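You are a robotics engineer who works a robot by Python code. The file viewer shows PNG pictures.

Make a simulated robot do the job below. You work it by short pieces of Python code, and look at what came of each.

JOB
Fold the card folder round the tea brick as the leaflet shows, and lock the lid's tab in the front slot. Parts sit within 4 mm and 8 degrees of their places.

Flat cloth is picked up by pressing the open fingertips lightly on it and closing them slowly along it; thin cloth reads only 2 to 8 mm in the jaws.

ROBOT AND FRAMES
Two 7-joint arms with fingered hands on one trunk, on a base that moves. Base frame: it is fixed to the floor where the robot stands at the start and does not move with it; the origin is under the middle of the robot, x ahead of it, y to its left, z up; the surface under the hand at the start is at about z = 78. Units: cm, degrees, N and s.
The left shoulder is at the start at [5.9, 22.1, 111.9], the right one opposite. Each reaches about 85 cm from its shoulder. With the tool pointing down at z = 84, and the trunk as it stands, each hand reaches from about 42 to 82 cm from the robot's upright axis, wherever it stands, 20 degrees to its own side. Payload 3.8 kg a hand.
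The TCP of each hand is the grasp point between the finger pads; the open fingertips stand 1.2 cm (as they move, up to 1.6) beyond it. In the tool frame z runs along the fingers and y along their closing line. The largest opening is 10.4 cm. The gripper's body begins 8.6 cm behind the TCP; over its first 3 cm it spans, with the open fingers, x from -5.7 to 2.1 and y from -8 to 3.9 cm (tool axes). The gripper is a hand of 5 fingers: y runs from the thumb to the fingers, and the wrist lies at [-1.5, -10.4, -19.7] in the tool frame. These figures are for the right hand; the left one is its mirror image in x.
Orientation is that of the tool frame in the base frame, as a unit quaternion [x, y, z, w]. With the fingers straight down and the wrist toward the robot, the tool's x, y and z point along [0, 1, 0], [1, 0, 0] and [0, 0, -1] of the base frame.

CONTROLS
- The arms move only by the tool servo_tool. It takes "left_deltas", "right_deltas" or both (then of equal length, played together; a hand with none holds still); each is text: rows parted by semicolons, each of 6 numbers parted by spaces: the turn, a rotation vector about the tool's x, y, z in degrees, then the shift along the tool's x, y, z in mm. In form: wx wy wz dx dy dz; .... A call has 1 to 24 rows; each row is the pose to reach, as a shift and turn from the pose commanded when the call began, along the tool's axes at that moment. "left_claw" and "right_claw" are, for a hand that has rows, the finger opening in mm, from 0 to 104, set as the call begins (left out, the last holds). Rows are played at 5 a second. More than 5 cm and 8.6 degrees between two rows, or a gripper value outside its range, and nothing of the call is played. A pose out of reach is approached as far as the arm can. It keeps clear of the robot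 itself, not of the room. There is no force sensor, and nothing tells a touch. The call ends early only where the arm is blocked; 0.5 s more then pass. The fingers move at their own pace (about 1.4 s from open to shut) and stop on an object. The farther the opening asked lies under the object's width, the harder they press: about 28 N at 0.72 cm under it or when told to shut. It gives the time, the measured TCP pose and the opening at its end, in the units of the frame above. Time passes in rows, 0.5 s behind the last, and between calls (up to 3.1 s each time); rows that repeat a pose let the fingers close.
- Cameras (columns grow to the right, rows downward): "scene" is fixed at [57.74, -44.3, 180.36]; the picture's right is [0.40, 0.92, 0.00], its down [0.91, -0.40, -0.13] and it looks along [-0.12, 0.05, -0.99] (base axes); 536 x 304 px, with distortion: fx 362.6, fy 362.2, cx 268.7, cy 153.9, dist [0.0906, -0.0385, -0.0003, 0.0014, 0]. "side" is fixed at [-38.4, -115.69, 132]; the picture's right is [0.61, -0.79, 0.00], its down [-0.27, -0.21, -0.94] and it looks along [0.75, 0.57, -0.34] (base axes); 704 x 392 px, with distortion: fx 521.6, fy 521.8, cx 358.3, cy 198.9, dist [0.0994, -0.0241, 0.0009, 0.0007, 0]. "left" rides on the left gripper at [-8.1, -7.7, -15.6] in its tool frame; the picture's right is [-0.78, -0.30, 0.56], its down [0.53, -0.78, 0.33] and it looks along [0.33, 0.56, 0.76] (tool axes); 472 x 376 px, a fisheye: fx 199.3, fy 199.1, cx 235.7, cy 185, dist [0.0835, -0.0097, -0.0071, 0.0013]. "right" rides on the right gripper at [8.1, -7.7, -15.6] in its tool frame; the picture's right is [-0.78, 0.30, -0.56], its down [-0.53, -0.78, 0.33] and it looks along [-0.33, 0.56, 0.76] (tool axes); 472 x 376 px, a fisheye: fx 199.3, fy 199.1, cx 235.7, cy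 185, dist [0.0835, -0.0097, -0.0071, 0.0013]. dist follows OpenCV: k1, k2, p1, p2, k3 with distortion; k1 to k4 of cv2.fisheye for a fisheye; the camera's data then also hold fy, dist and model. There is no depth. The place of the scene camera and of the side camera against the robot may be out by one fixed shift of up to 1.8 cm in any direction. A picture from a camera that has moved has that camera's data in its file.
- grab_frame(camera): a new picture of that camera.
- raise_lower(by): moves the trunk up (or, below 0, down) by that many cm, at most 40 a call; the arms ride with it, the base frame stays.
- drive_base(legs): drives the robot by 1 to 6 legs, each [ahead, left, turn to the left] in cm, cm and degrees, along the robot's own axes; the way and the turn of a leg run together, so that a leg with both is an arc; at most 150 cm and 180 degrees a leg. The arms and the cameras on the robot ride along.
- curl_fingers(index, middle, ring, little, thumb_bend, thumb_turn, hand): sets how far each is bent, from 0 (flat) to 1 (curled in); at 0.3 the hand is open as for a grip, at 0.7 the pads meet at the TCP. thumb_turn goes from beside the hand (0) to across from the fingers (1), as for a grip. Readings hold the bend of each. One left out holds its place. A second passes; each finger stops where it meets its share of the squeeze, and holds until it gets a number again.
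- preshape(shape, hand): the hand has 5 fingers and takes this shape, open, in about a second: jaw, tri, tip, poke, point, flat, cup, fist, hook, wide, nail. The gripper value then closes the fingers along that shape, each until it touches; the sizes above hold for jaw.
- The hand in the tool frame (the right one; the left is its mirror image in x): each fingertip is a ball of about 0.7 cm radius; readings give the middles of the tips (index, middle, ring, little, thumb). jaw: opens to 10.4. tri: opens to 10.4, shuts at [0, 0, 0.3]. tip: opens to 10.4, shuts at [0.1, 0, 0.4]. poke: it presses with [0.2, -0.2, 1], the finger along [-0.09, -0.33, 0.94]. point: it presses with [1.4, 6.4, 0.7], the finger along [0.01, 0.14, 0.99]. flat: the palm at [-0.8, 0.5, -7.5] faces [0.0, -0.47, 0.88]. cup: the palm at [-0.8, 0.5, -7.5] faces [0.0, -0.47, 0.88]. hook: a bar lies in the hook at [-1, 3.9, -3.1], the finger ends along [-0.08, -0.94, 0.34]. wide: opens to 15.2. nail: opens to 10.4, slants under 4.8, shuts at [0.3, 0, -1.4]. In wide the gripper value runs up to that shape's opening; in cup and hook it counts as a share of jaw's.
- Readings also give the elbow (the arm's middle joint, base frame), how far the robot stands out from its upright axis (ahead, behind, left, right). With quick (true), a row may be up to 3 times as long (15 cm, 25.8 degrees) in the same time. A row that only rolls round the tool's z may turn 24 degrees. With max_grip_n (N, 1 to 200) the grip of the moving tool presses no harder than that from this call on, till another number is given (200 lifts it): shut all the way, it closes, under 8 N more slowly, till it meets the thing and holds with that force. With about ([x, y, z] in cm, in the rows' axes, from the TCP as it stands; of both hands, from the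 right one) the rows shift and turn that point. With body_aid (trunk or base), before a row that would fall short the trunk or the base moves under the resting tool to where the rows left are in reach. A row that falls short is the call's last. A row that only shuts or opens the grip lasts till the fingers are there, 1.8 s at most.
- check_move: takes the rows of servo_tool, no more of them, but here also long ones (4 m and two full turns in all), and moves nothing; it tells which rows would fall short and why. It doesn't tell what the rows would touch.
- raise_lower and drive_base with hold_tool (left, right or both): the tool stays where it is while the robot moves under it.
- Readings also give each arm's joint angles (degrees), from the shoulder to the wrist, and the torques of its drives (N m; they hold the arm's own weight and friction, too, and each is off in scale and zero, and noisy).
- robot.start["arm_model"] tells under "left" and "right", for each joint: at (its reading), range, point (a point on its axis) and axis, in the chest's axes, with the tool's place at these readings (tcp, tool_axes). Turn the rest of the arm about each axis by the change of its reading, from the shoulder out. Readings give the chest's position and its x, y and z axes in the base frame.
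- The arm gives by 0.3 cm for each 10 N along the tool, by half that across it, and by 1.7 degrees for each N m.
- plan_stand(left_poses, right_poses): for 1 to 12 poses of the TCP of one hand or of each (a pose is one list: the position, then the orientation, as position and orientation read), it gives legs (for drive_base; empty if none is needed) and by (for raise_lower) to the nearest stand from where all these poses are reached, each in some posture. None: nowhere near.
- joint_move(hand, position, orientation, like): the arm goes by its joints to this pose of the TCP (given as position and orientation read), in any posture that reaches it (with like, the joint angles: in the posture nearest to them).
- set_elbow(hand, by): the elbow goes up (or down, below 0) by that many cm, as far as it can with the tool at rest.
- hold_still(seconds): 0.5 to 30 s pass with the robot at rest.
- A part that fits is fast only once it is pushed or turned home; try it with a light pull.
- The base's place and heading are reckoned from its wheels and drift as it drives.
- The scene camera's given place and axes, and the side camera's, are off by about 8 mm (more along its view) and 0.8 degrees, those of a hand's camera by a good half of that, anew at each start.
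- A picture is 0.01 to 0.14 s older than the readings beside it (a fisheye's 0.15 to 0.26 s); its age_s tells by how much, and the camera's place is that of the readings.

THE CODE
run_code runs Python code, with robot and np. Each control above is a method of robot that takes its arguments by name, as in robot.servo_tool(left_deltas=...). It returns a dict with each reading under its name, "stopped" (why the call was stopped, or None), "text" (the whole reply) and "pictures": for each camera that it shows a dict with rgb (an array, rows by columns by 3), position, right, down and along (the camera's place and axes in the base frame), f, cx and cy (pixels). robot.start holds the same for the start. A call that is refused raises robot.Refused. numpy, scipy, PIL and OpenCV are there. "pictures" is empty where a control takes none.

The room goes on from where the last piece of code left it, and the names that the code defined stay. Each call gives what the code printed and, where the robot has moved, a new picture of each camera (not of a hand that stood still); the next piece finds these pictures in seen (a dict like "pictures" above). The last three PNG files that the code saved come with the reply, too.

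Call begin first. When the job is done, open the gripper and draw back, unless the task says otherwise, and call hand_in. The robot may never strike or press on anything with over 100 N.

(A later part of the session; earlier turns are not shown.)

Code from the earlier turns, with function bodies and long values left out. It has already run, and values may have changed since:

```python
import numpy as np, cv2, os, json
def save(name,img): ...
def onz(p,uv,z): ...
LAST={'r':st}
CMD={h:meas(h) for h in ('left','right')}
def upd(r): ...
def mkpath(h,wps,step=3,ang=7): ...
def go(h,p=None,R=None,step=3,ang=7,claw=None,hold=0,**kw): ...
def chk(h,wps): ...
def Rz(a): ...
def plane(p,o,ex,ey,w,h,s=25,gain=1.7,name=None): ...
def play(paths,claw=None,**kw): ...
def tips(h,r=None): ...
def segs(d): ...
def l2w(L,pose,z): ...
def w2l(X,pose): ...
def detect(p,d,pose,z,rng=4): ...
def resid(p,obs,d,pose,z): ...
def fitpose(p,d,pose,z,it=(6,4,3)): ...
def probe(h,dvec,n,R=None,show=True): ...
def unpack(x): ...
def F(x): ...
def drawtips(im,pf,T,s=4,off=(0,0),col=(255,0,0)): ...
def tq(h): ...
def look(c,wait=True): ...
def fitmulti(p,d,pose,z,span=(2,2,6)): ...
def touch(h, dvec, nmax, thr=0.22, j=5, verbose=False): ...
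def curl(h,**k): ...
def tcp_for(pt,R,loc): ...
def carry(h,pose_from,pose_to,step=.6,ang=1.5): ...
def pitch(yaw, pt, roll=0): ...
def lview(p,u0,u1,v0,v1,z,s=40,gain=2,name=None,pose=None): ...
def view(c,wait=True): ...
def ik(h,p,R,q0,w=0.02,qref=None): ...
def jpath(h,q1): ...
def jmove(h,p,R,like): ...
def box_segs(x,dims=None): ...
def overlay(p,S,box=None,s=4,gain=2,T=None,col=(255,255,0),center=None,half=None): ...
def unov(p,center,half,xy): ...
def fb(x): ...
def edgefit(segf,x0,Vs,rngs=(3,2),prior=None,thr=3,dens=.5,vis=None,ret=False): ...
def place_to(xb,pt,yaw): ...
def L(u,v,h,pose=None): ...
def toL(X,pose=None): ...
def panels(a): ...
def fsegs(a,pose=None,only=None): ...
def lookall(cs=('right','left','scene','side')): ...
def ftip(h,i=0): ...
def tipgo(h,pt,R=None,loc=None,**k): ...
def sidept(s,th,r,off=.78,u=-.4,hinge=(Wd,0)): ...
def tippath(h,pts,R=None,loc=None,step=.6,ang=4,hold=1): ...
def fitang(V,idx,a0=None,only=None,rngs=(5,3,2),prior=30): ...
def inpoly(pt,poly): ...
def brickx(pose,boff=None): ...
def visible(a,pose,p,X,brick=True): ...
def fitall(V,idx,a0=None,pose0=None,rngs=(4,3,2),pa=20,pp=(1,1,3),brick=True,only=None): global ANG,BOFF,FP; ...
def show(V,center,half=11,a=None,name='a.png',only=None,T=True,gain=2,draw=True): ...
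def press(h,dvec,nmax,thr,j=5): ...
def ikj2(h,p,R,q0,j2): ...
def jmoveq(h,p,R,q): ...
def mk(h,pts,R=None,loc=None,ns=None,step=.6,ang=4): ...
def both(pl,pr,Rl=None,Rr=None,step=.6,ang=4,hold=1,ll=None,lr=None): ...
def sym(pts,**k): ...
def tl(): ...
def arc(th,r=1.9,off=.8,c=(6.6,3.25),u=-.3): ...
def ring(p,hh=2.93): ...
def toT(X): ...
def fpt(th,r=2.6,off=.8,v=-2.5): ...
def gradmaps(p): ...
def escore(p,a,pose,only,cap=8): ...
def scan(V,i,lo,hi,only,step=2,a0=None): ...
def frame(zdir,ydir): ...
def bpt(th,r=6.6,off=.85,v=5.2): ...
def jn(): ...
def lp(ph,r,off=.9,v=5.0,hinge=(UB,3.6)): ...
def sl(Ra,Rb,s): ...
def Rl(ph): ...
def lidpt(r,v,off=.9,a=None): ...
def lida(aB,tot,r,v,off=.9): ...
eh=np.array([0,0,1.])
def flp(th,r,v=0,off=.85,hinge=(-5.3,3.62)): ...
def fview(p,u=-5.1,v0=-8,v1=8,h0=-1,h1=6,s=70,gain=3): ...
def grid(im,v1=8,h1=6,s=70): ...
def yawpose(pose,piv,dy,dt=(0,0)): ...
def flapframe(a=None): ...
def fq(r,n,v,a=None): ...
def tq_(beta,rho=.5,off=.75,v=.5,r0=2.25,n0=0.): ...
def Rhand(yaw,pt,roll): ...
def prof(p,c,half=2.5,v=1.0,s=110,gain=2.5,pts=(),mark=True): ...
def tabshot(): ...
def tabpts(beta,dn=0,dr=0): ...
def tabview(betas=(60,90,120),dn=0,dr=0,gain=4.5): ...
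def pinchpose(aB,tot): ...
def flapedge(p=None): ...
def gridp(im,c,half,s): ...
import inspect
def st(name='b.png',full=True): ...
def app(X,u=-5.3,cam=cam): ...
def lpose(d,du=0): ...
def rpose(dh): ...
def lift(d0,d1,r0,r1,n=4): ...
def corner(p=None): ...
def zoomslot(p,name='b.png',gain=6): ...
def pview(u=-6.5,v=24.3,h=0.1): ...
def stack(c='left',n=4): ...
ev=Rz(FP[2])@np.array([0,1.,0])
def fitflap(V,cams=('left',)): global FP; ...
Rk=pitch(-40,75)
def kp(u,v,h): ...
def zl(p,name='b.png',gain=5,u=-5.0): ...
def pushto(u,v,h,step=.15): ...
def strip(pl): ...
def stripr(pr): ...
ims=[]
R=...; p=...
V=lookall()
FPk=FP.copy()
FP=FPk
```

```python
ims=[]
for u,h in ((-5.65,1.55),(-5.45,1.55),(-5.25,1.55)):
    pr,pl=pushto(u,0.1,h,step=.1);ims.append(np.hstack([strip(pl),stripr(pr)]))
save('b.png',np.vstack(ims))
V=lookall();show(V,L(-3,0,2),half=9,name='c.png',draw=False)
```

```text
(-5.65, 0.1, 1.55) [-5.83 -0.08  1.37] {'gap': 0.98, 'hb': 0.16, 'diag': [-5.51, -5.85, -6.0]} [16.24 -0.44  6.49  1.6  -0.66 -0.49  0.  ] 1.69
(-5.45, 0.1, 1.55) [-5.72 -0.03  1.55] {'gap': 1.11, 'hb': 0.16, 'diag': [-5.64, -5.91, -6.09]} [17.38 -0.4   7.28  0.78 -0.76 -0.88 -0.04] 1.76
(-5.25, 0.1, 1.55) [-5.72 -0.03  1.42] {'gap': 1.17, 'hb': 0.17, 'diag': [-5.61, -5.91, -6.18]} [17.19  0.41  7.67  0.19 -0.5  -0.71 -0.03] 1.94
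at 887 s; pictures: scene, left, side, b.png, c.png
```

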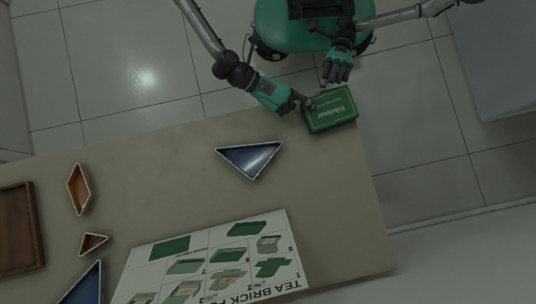

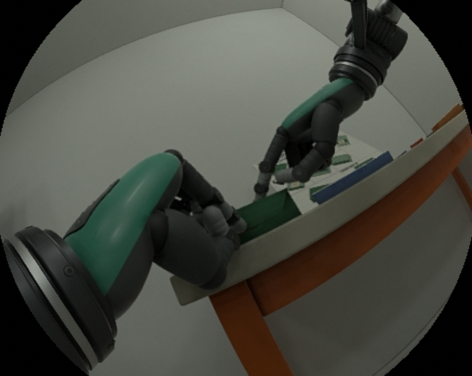

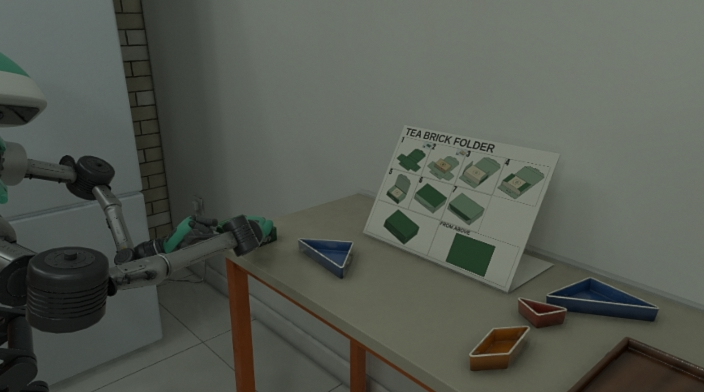

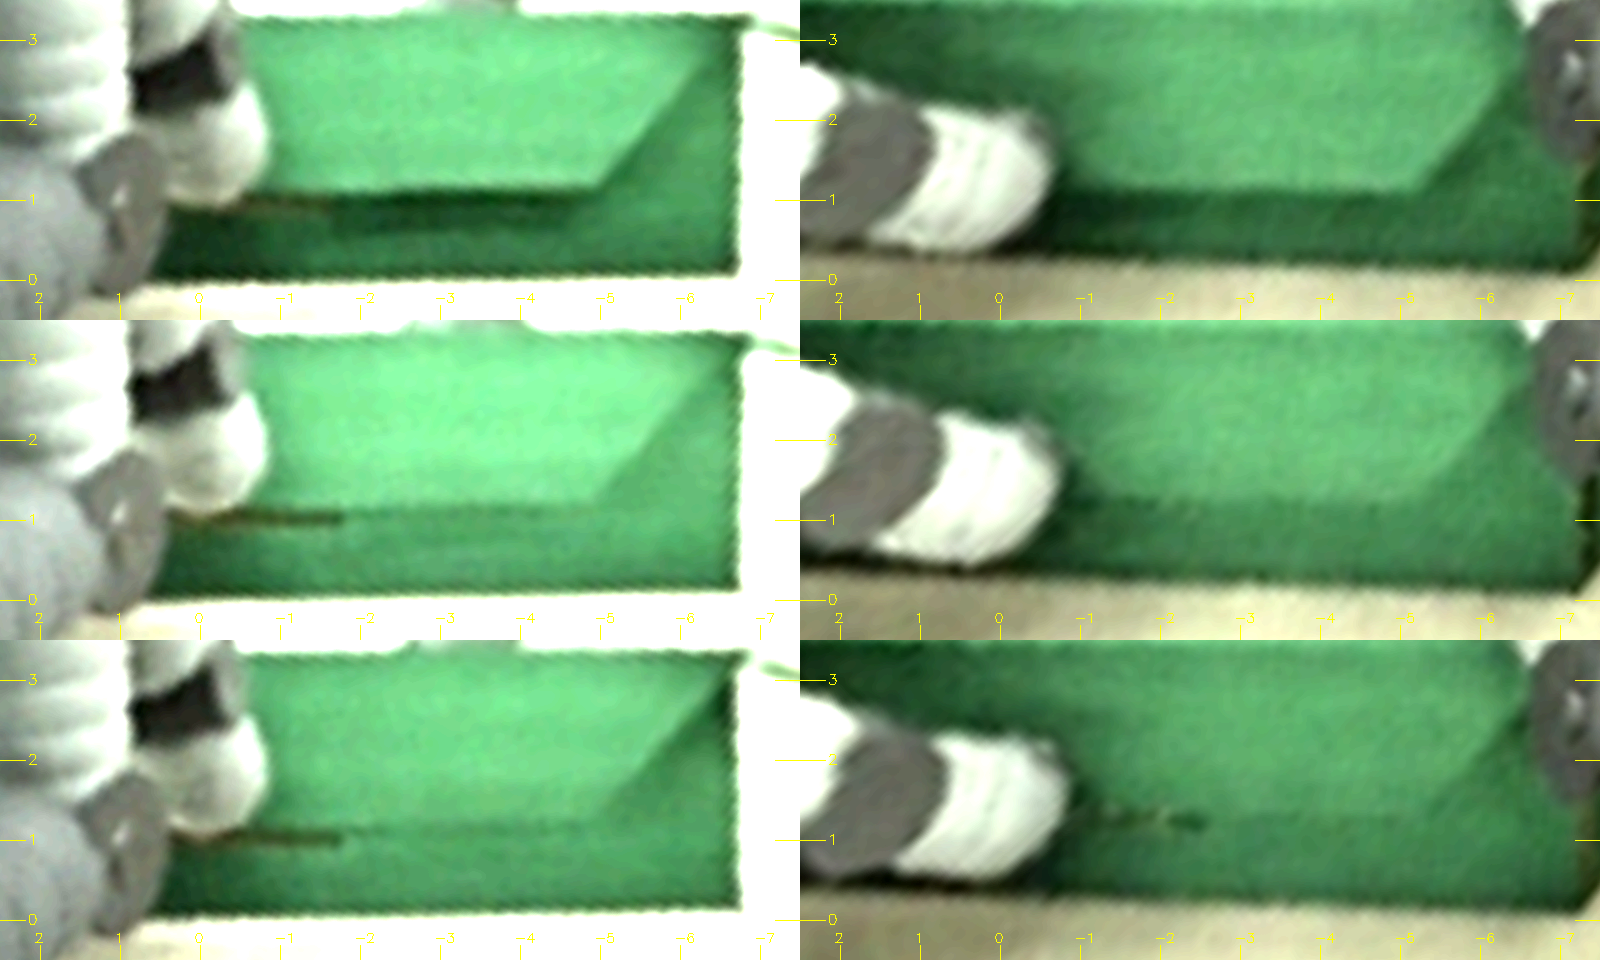

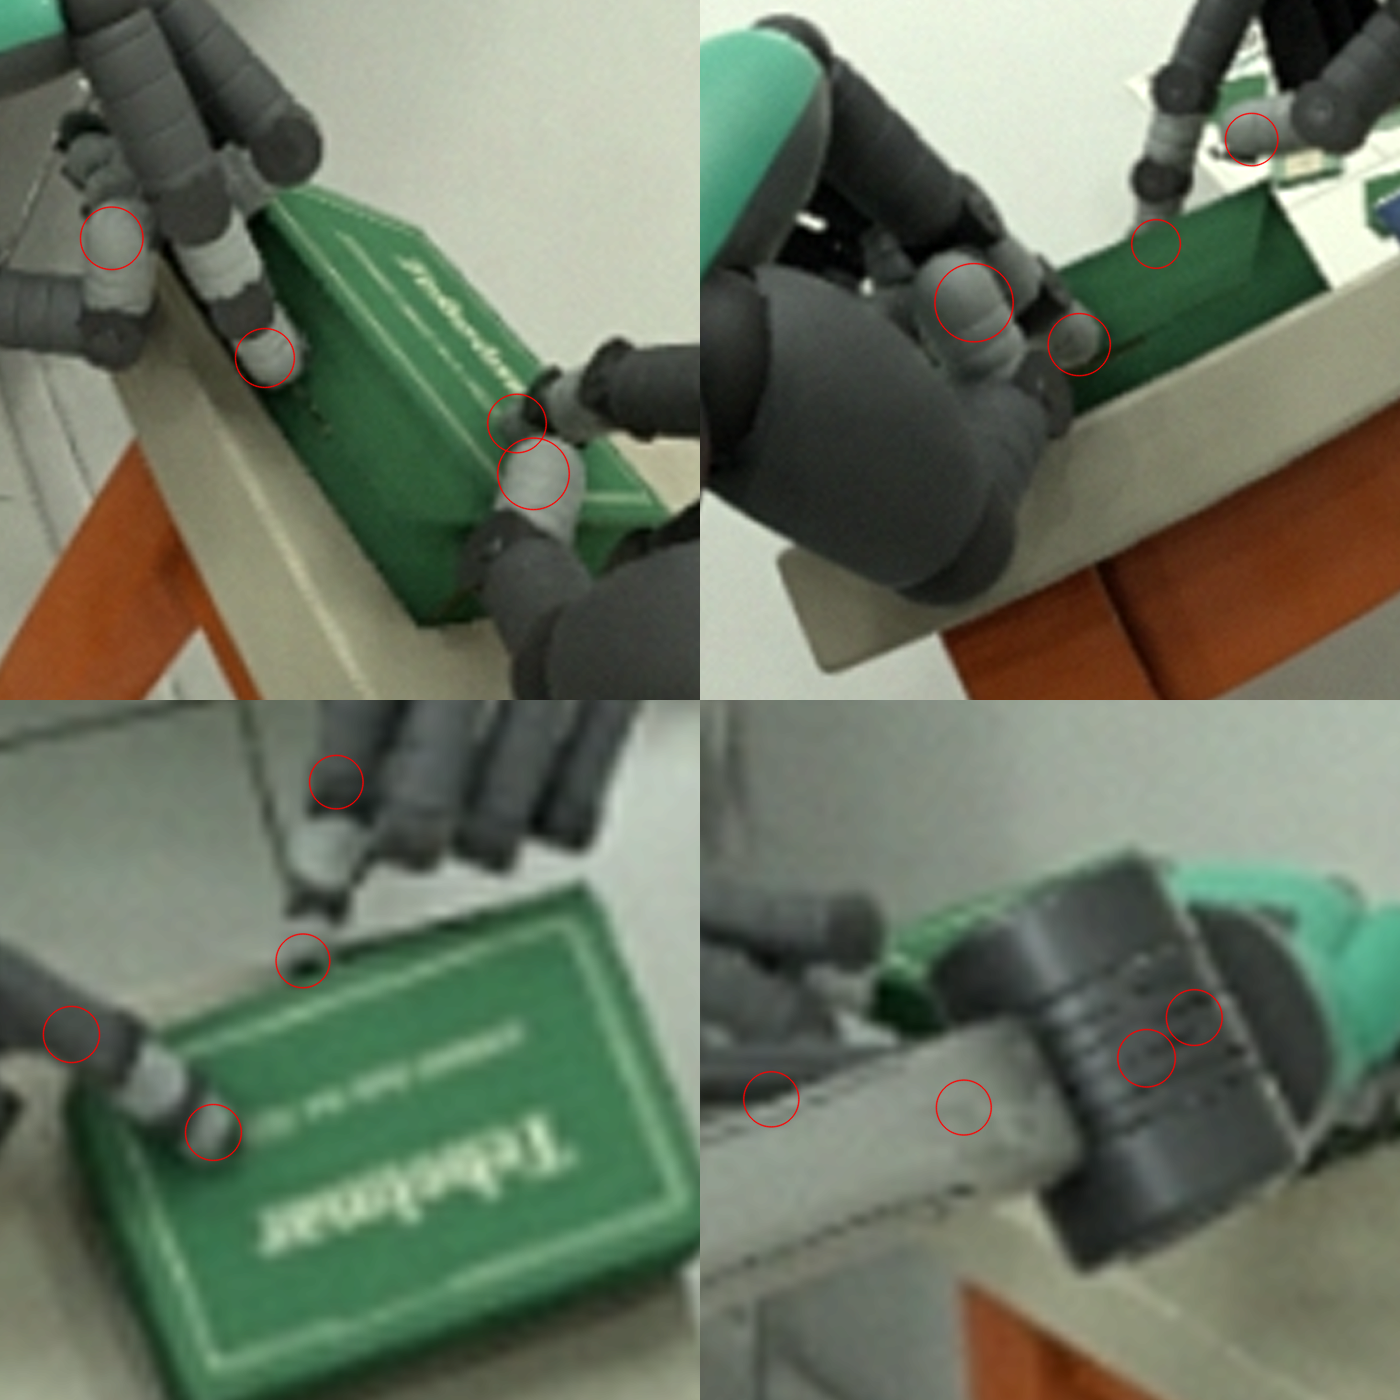

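```python
ims=[]
for u,h in ((-5.8,1.55),(-6.15,1.55),(-6.6,1.6)):
    pr,pl=pushto(u,0.1,h,step=.15);ims.append(np.hstack([strip(pl),stripr(pr)]))
save('b.png',np.vstack(ims))
```

```text
(-5.8, 0.1, 1.55) [-5.76  0.08  1.92] {'gap': 0.27, 'hb': 0.33, 'diag': [-6.21, -6.22, -4.7]} [15.91 -1.79  6.18  2.39 -0.78 -0.11  0.11] 1.87
(-6.15, 0.1, 1.55) [-6.28 -0.    1.54] {'gap': 0.24, 'hb': 0.34, 'diag': [-6.3, -6.39, -5.32]} [15.5  -1.7   5.76  2.86 -0.87 -0.17  0.05] 1.68
(-6.6, 0.1, 1.6) [-6.68  0.02  1.59] {'gap': 0.27, 'hb': 0.17, 'diag': [-6.12, -6.4, -5.23]} [15.36 -1.36  5.97  2.94 -0.88 -0.21 -0.04] 1.66
at 894 s; pictures: scene, right, left, side, b.png
```

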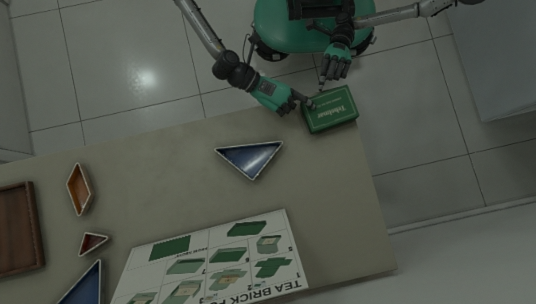

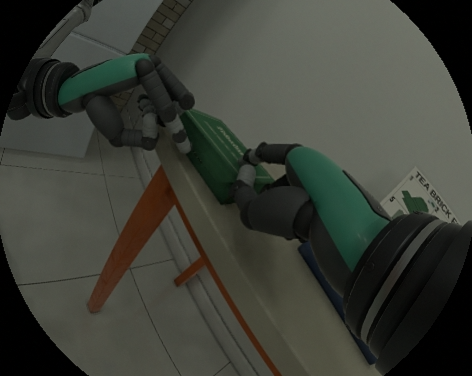

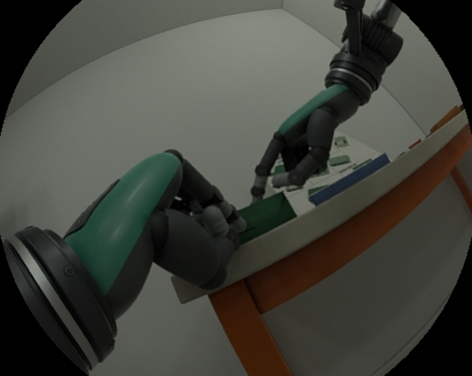

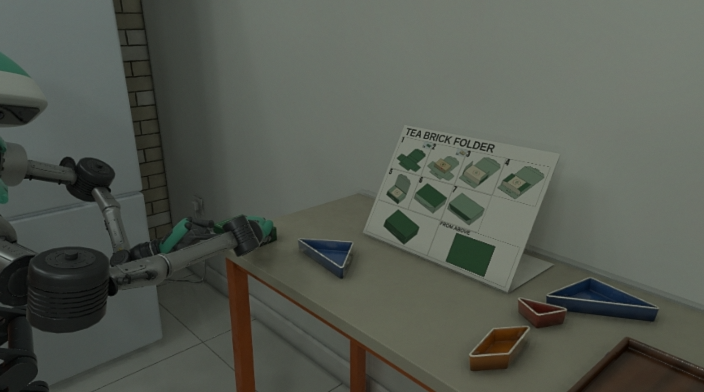

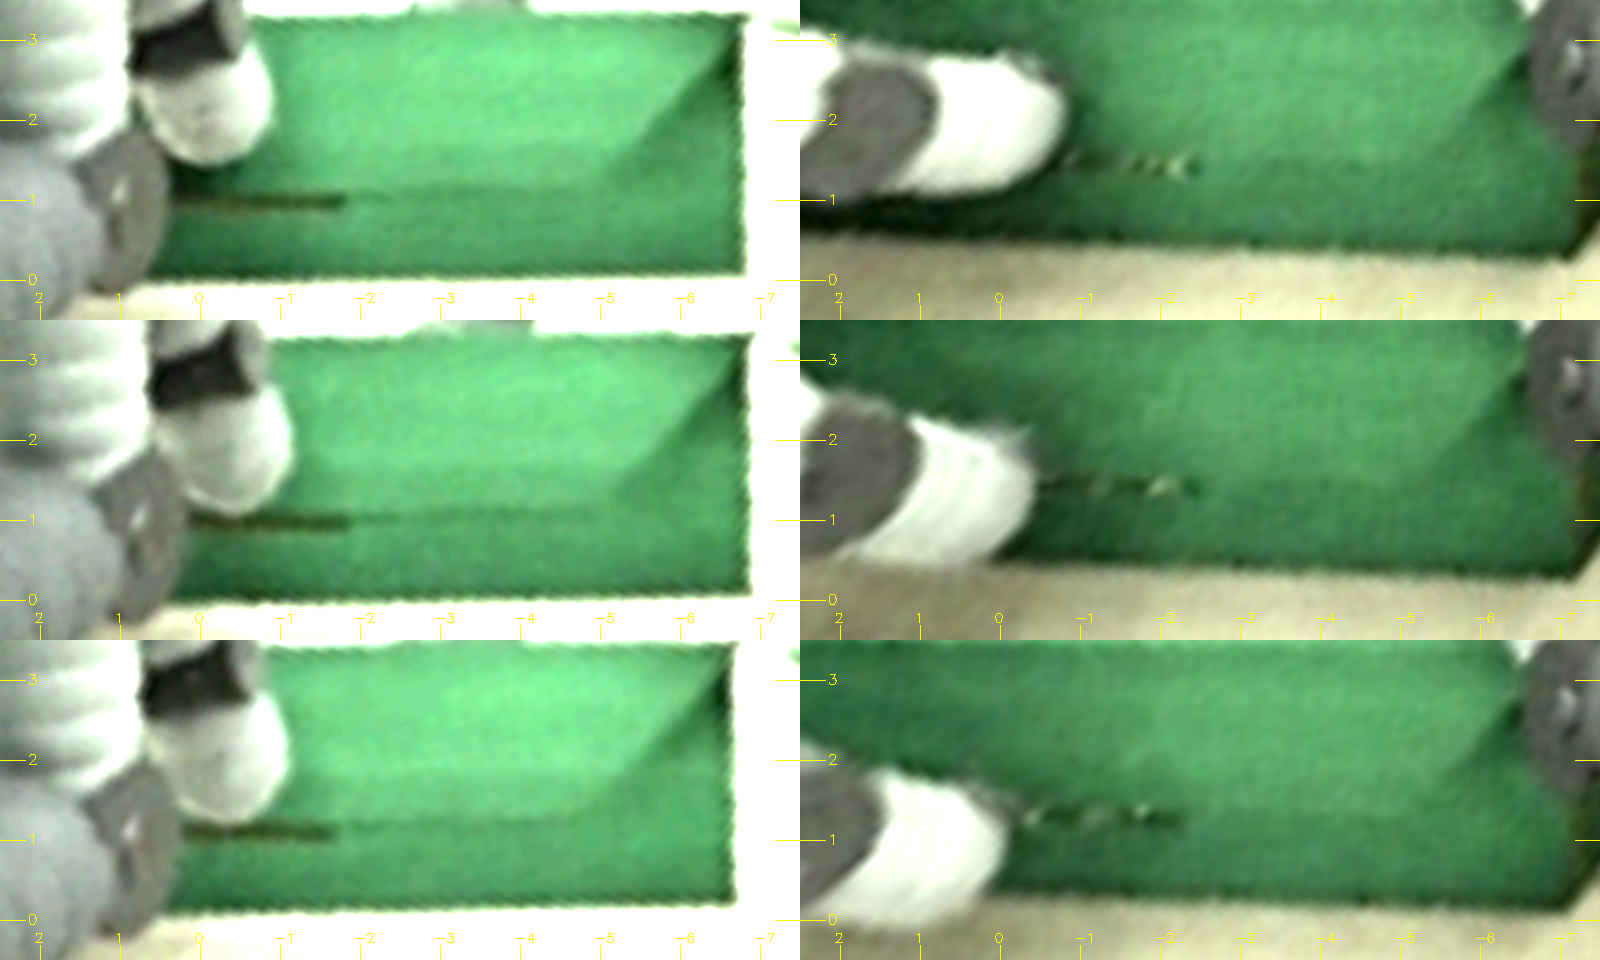

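```python
ims=[]
for dh in (.9,.5,.4,.7):
    p,R=CMD['right'];go('right',p+eh*dh,R,step=.15,hold=1)
    pr=look('right');pl=stack('left',2)
    print(toL(tips('right'))[0].round(2),tq('right'))
    ims.append(np.hstack([grid(fview(pl,u=-5.0,v0=-7.5,v1=2.5,h0=-.5,h1=4.5,s=70,gain=5),v1=2.5,h1=4.5,s=70),grid(fview(pr,u=-5.3,v0=-7.5,v1=2.5,h0=-.5,h1=4.5,s=70,gain=4),v1=2.5,h1=4.5,s=70)]))
    if tq('right')[5]>-.4 and toL(tips('right'))[0][2]>4.3: print('lid follows');break
save('b.png',np.vstack(ims))
```

```text
[-2.11 -4.49  3.82] [ 6.86  3.95  4.53 -0.25 -0.9   0.32 -0.4 ]
[-2.09 -4.38  3.88] [ 9.6   4.01  8.48  0.09  0.17 -0.53 -0.27]
[-2.08 -4.48  4.09] [10.83  2.77  9.85  0.65  0.63 -0.75 -0.18]
[-2.04 -4.36  4.95] [10.71  3.3   9.86  0.71  0.61 -0.79 -0.17]
at 904 s; pictures: scene, right, side, b.png
```

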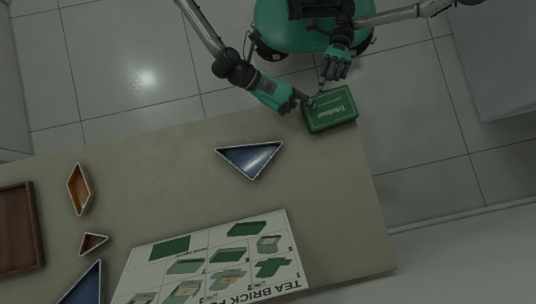

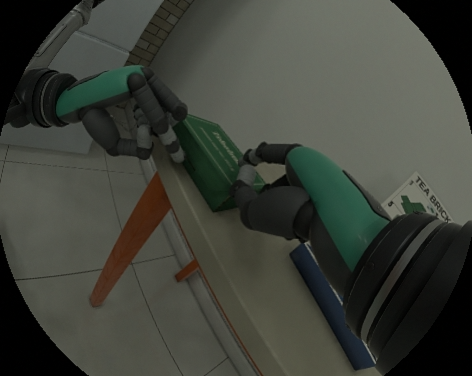

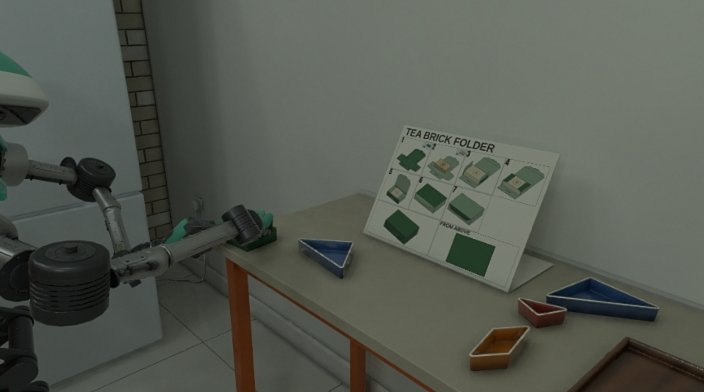

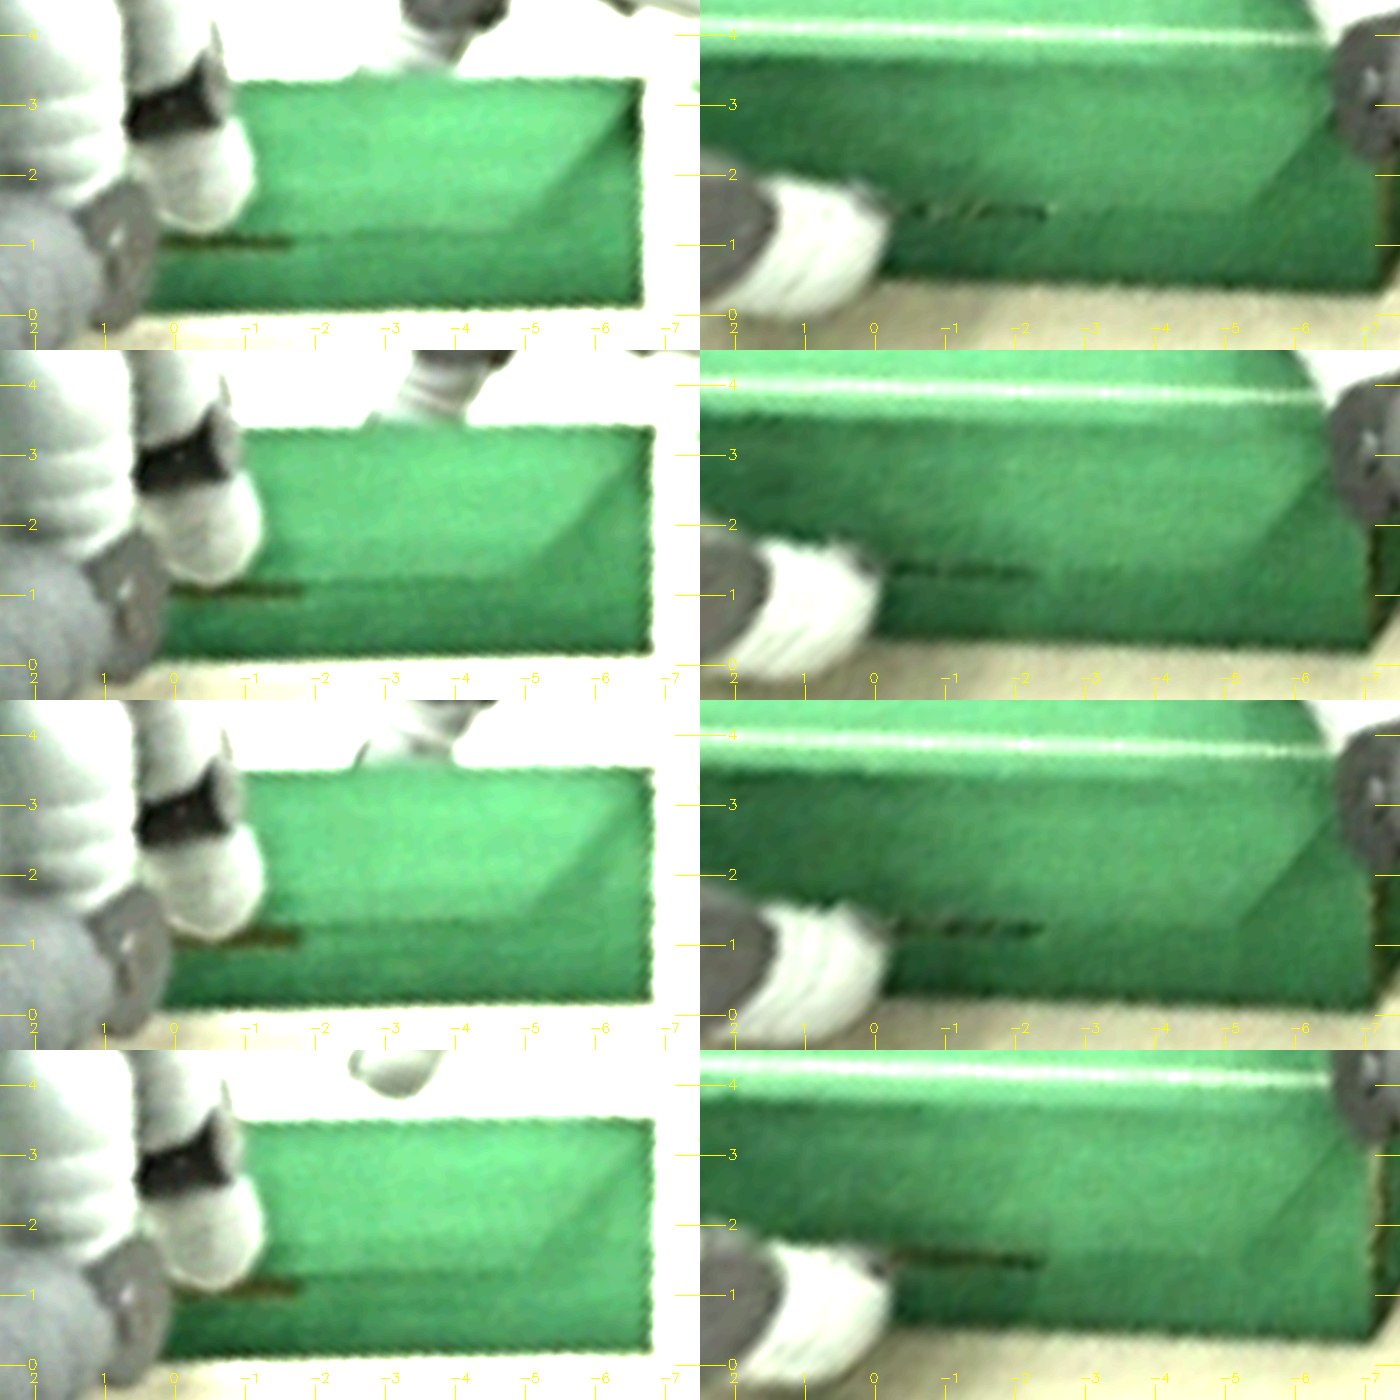

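```python
p,R=CMD['right'];go('right',p+eh*4-ev*1,R,step=1.5)
go('left',kp(-9,2,2),Rk,step=1.5)
print(chk('left',[(kp(-9,9,2.5),Rk)]))
go('left',kp(-9,9,2.5),Rk,step=2,hold=1)
upd(robot.hold_still(seconds=10))
V=lookall();V['left']=stack();V['right']=stack('right');V['scene']=stack('scene')
ANG=np.array([87,87,85,90,85,88,92,92.]);FP=np.array([39.95,-18.5,-3.])
fitall(V,[0,2,4,5,6],brick=False,rngs=(4,3,2),pa=6)
eu=Rz(FP[2])@np.array([1.,0,0]);ev=Rz(FP[2])@np.array([0,1.,0])
show(V,L(0,0,2),half=10,name='c.png')
print(toL(V['left']['position']))
save('b.png',grid(fview(V['left'],u=-5.0,v0=-8,v1=8,h0=-1,h1=4.5,s=90,gain=4),v1=8,h1=4.5,s=90))
```

```text
every row is in reach
left fingertips at the last pose, as now bent (base frame): [[30.7, -9.4, 80.7], [27.6, -5.3, 81.6], [28.0, -3.6, 81.5], [28.2, -2.2, 81.5], [27.1, -6.9, 81.5]]
n [131, 102, 135, 162] med 0.38
angles {'aL': 88.6, 'bL': 87.0, 'aR': 89.5, 'bR': 90.0, 'aF': 93.9, 'aB': 87.0, 'aLid': 93.9, 'aT': 92.0} pose [ 39.89 -18.68  -3.44] brick [-0.08 -0.09 -0.58]
[[-28.08  12.61  -0.47]]
at 920 s; pictures: scene, right, left, side, c.png, b.png
```

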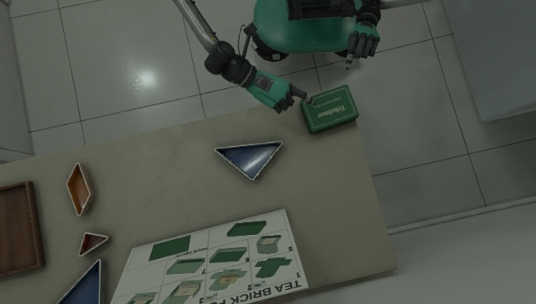

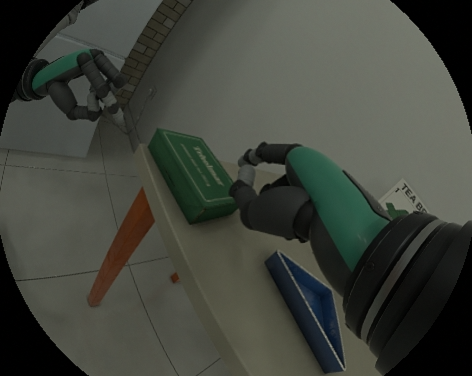

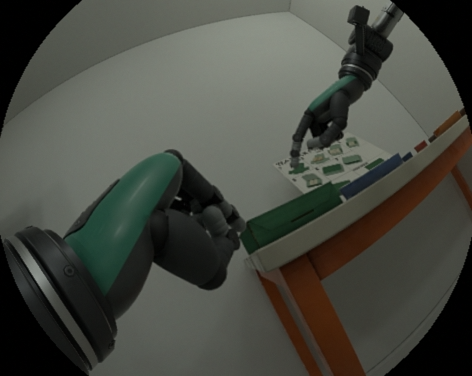

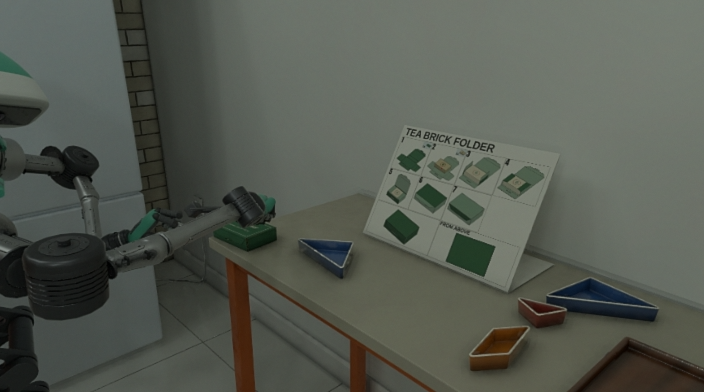

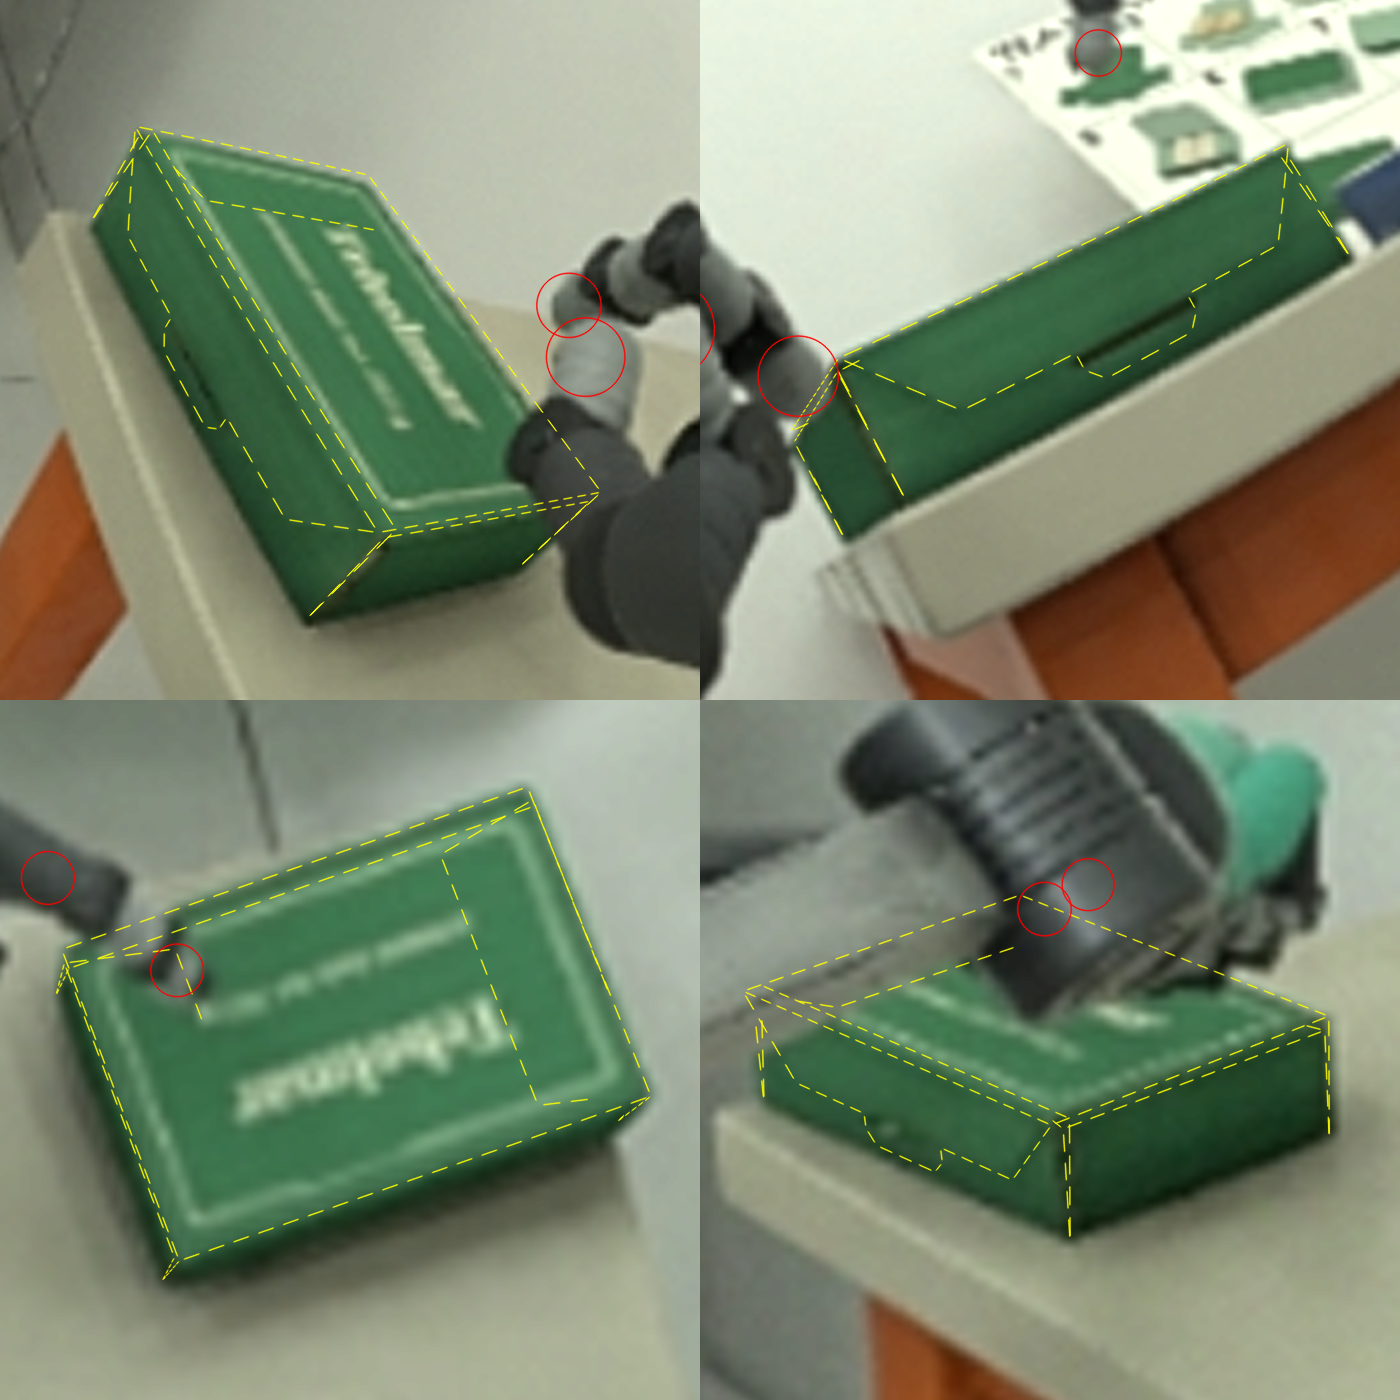

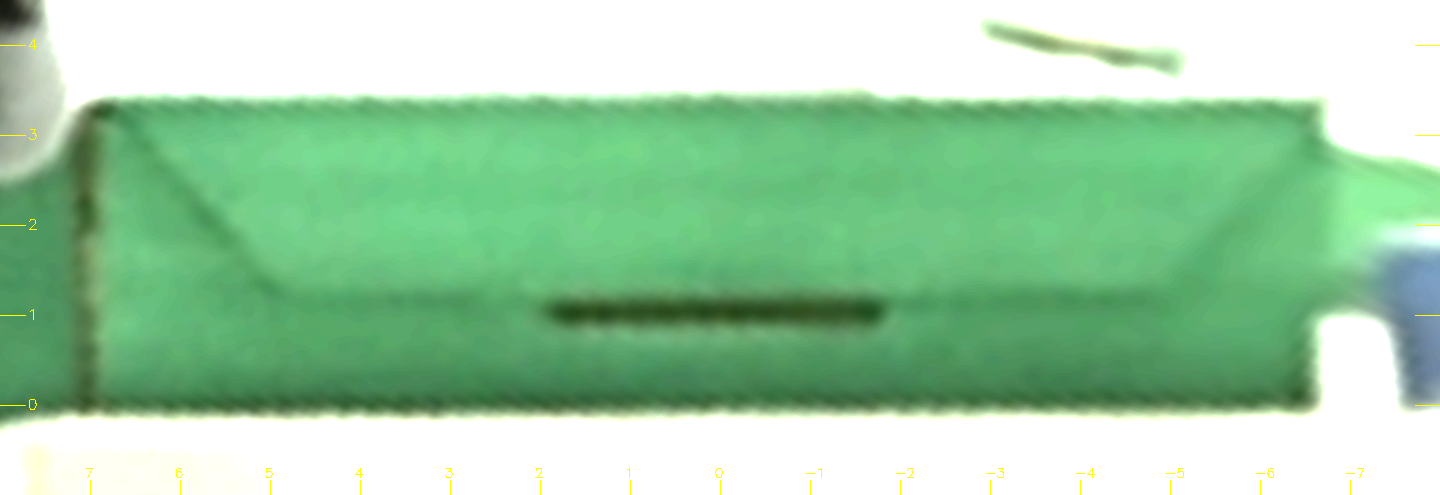

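```python
p0=robot.start['pictures']['scene']
a=np.clip(p0['rgb']*2.0,0,255).astype(np.uint8);b=np.clip(V['scene']['rgb']*2.0,0,255).astype(np.uint8)
save('a.png',cv2.resize(np.vstack([a,b]),None,fx=2.2,fy=2.2,interpolation=cv2.INTER_CUBIC))
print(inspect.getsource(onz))
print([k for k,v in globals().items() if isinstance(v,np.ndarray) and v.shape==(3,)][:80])
```

```text
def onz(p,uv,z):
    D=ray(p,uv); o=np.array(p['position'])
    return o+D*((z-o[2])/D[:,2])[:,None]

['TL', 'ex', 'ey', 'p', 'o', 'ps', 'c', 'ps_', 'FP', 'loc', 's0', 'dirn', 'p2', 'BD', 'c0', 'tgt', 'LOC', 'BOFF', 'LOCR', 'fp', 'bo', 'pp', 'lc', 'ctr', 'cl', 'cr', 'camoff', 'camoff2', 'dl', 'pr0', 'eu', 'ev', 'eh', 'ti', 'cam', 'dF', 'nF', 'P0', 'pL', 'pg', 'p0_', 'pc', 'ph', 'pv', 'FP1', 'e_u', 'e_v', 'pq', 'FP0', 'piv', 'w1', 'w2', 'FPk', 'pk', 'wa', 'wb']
at 920 s; pictures: a.png
```

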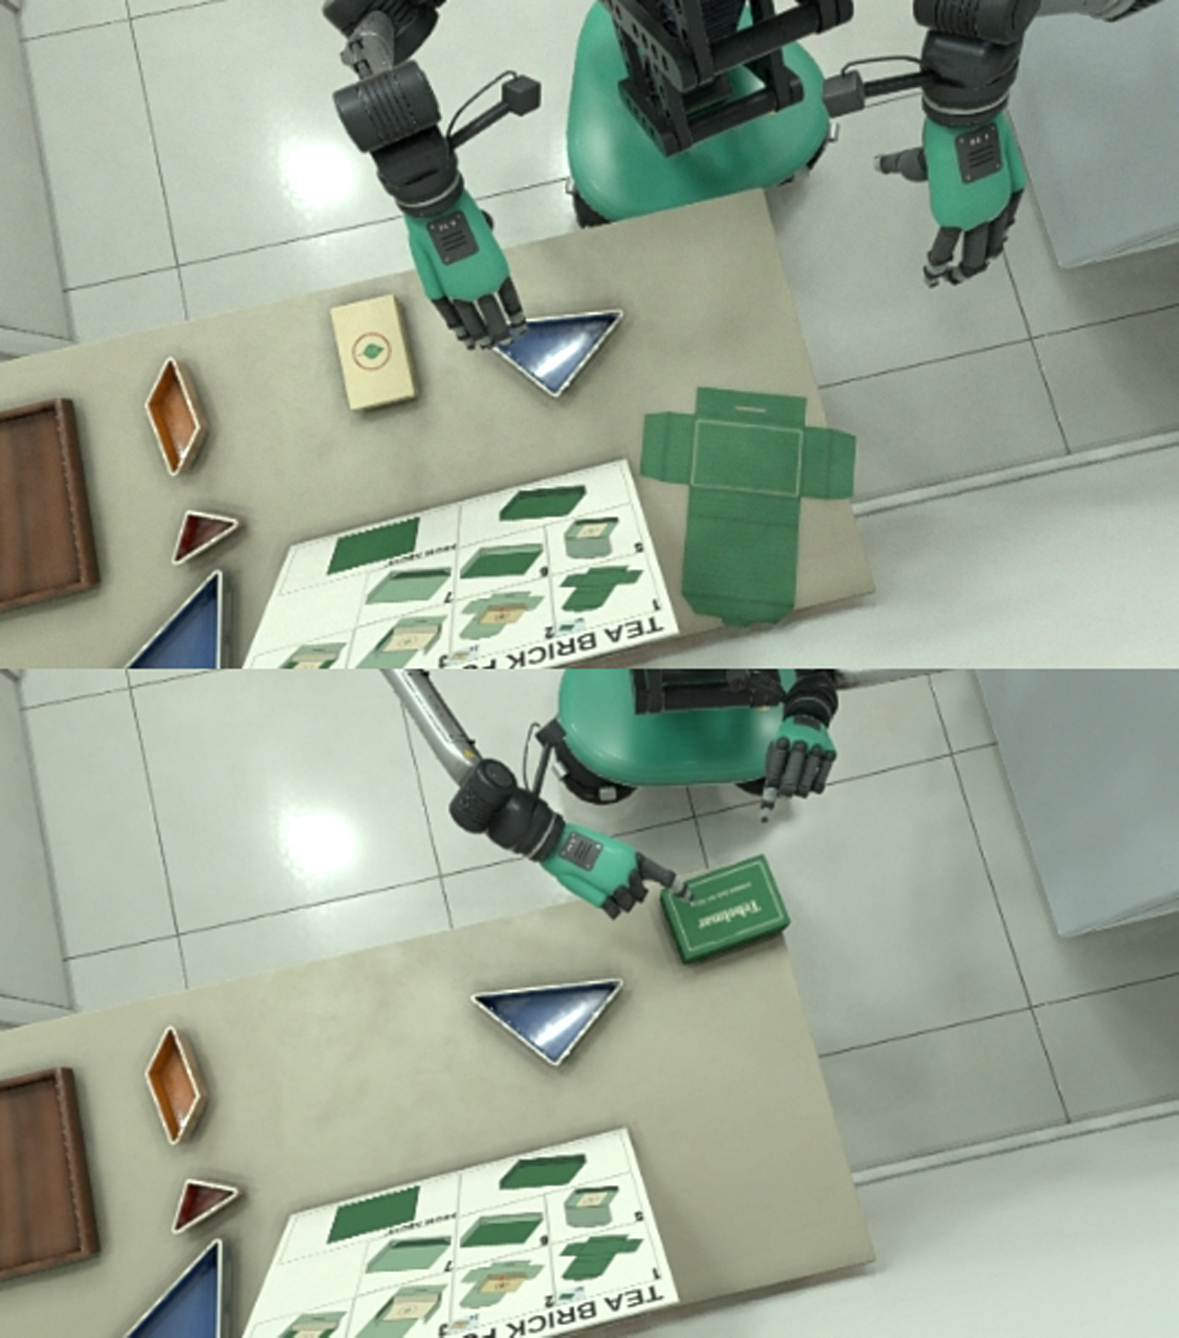

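```python
p,R=CMD['right'];go('right',p+eh*3-ev*3-eu*1,R,step=2)
Rv=frame([0,-1,0],[np.cos(np.radians(50)),0,np.sin(np.radians(50))])
pv=pview(-5.1,25,1.0)
wa=L(-5,13,4)
print(chk('left',[(wa,sl(Rk,Rv,.5)),(pv+ev*3,Rv),(pv,Rv)])[:300])
play({'left':mkpath('left',[(wa,sl(Rk,Rv,.5)),(pv+ev*3,Rv),(pv,Rv)],2.5,6)})
pA=stack();print(toL(pA['position']),LAST['r']['left_joint angles'])
def side(p,v,u0=-7,u1=6,s=110,gain=3.5):
    im=np.ascontiguousarray(plane(p,L(u1,v,4.5),-eu,-eh,u1-u0,5.5,s,gain,None))
    for h in range(0,5):
        y=int((4.5-h)*s);cv2.line(im,(0,y),(20,y),(255,0,0),1);cv2.putText(im,str(h),(22,y+4),0,.45,(255,0,0))
    for u in range(u0,u1+1):
        x=int((u1-u)*s);cv2.line(im,(x,im.shape[0]-12),(x,im.shape[0]),(255,0,0),1);cv2.putText(im,str(u),(x-8,im.shape[0]-16),0,.45,(255,0,0))
    return im
save('b.png',side(pA,6.85))
```

```text
left hand would fall short: row 2, 3 (row 2: joint 7 at its end (1 is at the shoulder); short by 10.2 cm and 29.0 degrees; another posture of the arm reaches the last pose; with body_aid the robot looks for a place from which the rows are in reach)
left fingertips at the last pose, as now bent (base
STOPPED None ['left hand out of reach, approached as far as the arm can: row 7 (row 7: joint 7 at its end (1 is at the shoulder); short by 0.8 cm and 2.0 degrees)']
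[[-19.83  23.2    3.52]] [71.8, 58.2, -90.6, 113.4, -90.3, -49.7, 172.7]
at 924 s; pictures: scene, right, left, side, b.png
```

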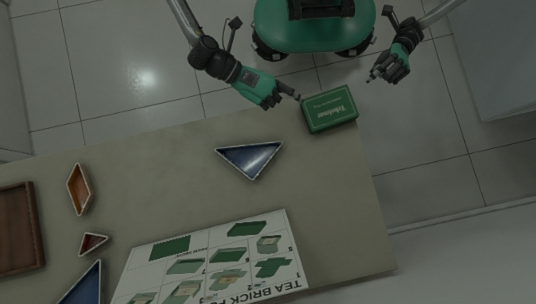

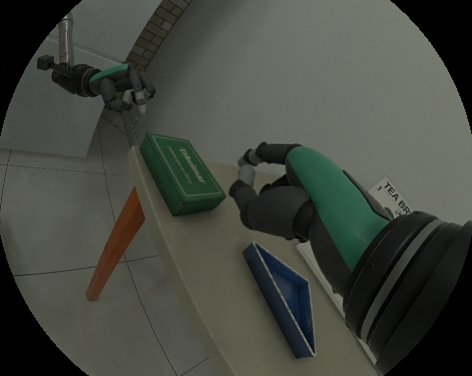

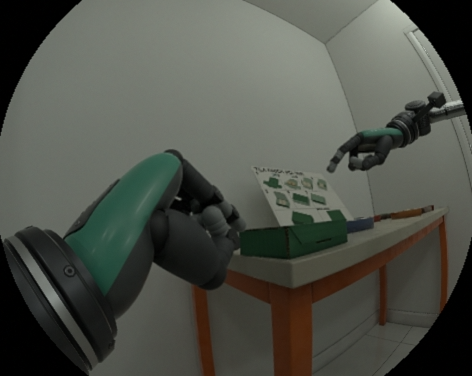

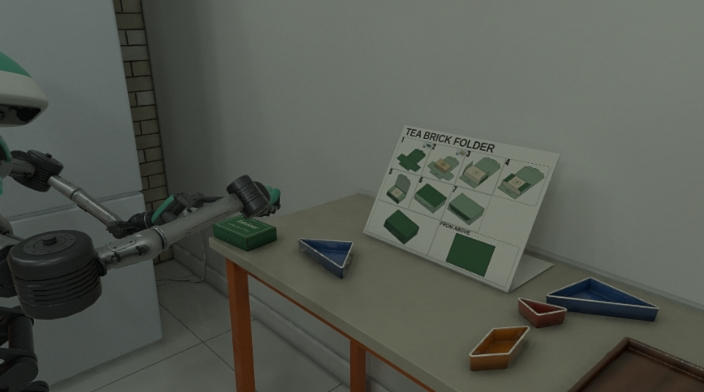

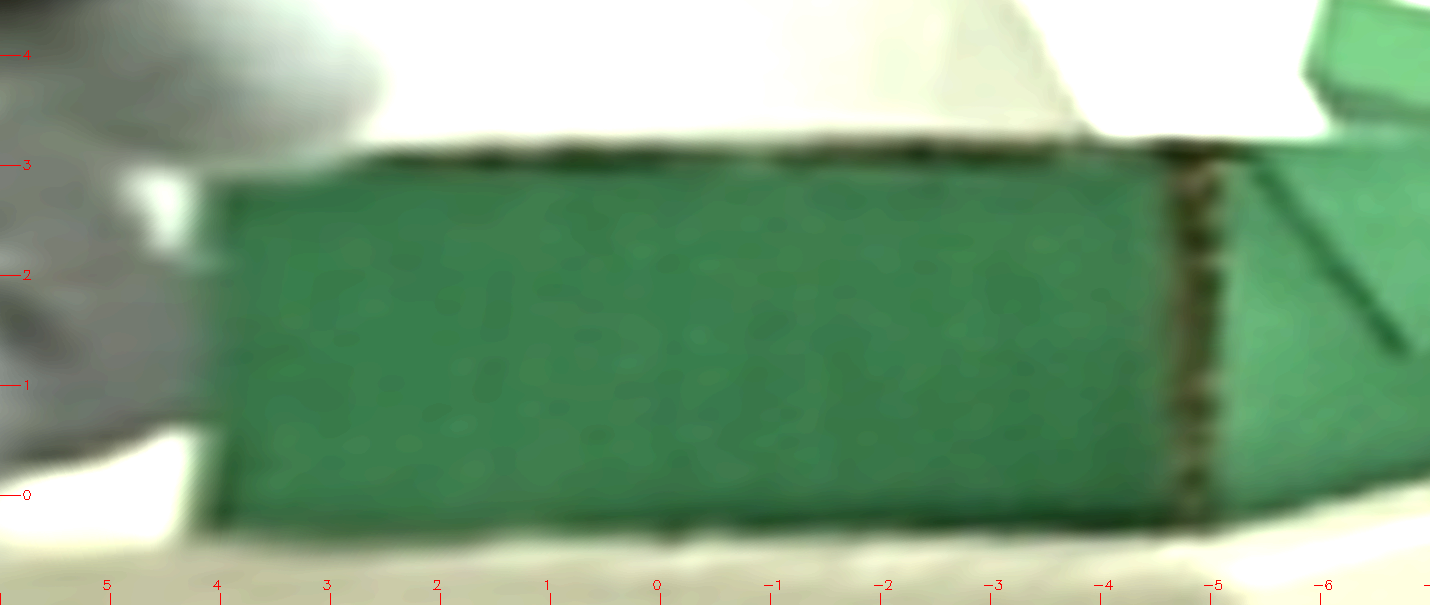

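```python
pR=stack('right',5);print(toL(pR['position']))
im1=grid(fview(pR,u=-4.7,v0=-9,v1=-2,h0=-1,h1=4.5,s=110,gain=4.5),v1=-2,h1=4.5,s=110)
im2=grid(fview(pA,u=-4.9,v0=-8,v1=8,h0=-1,h1=4.5,s=55,gain=4),v1=8,h1=4.5,s=55)
save('b.png',im1);save('a.png',side(pR,-6.85,gain=5))
V=lookall();V['left']=pA;V['right']=pR
show(V,L(0,0,2),half=10,name='c.png',draw=False)
```

```text
[[-22.14 -17.27  19.54]]
at 925 s; pictures: scene, side, b.png, a.png, c.png
```

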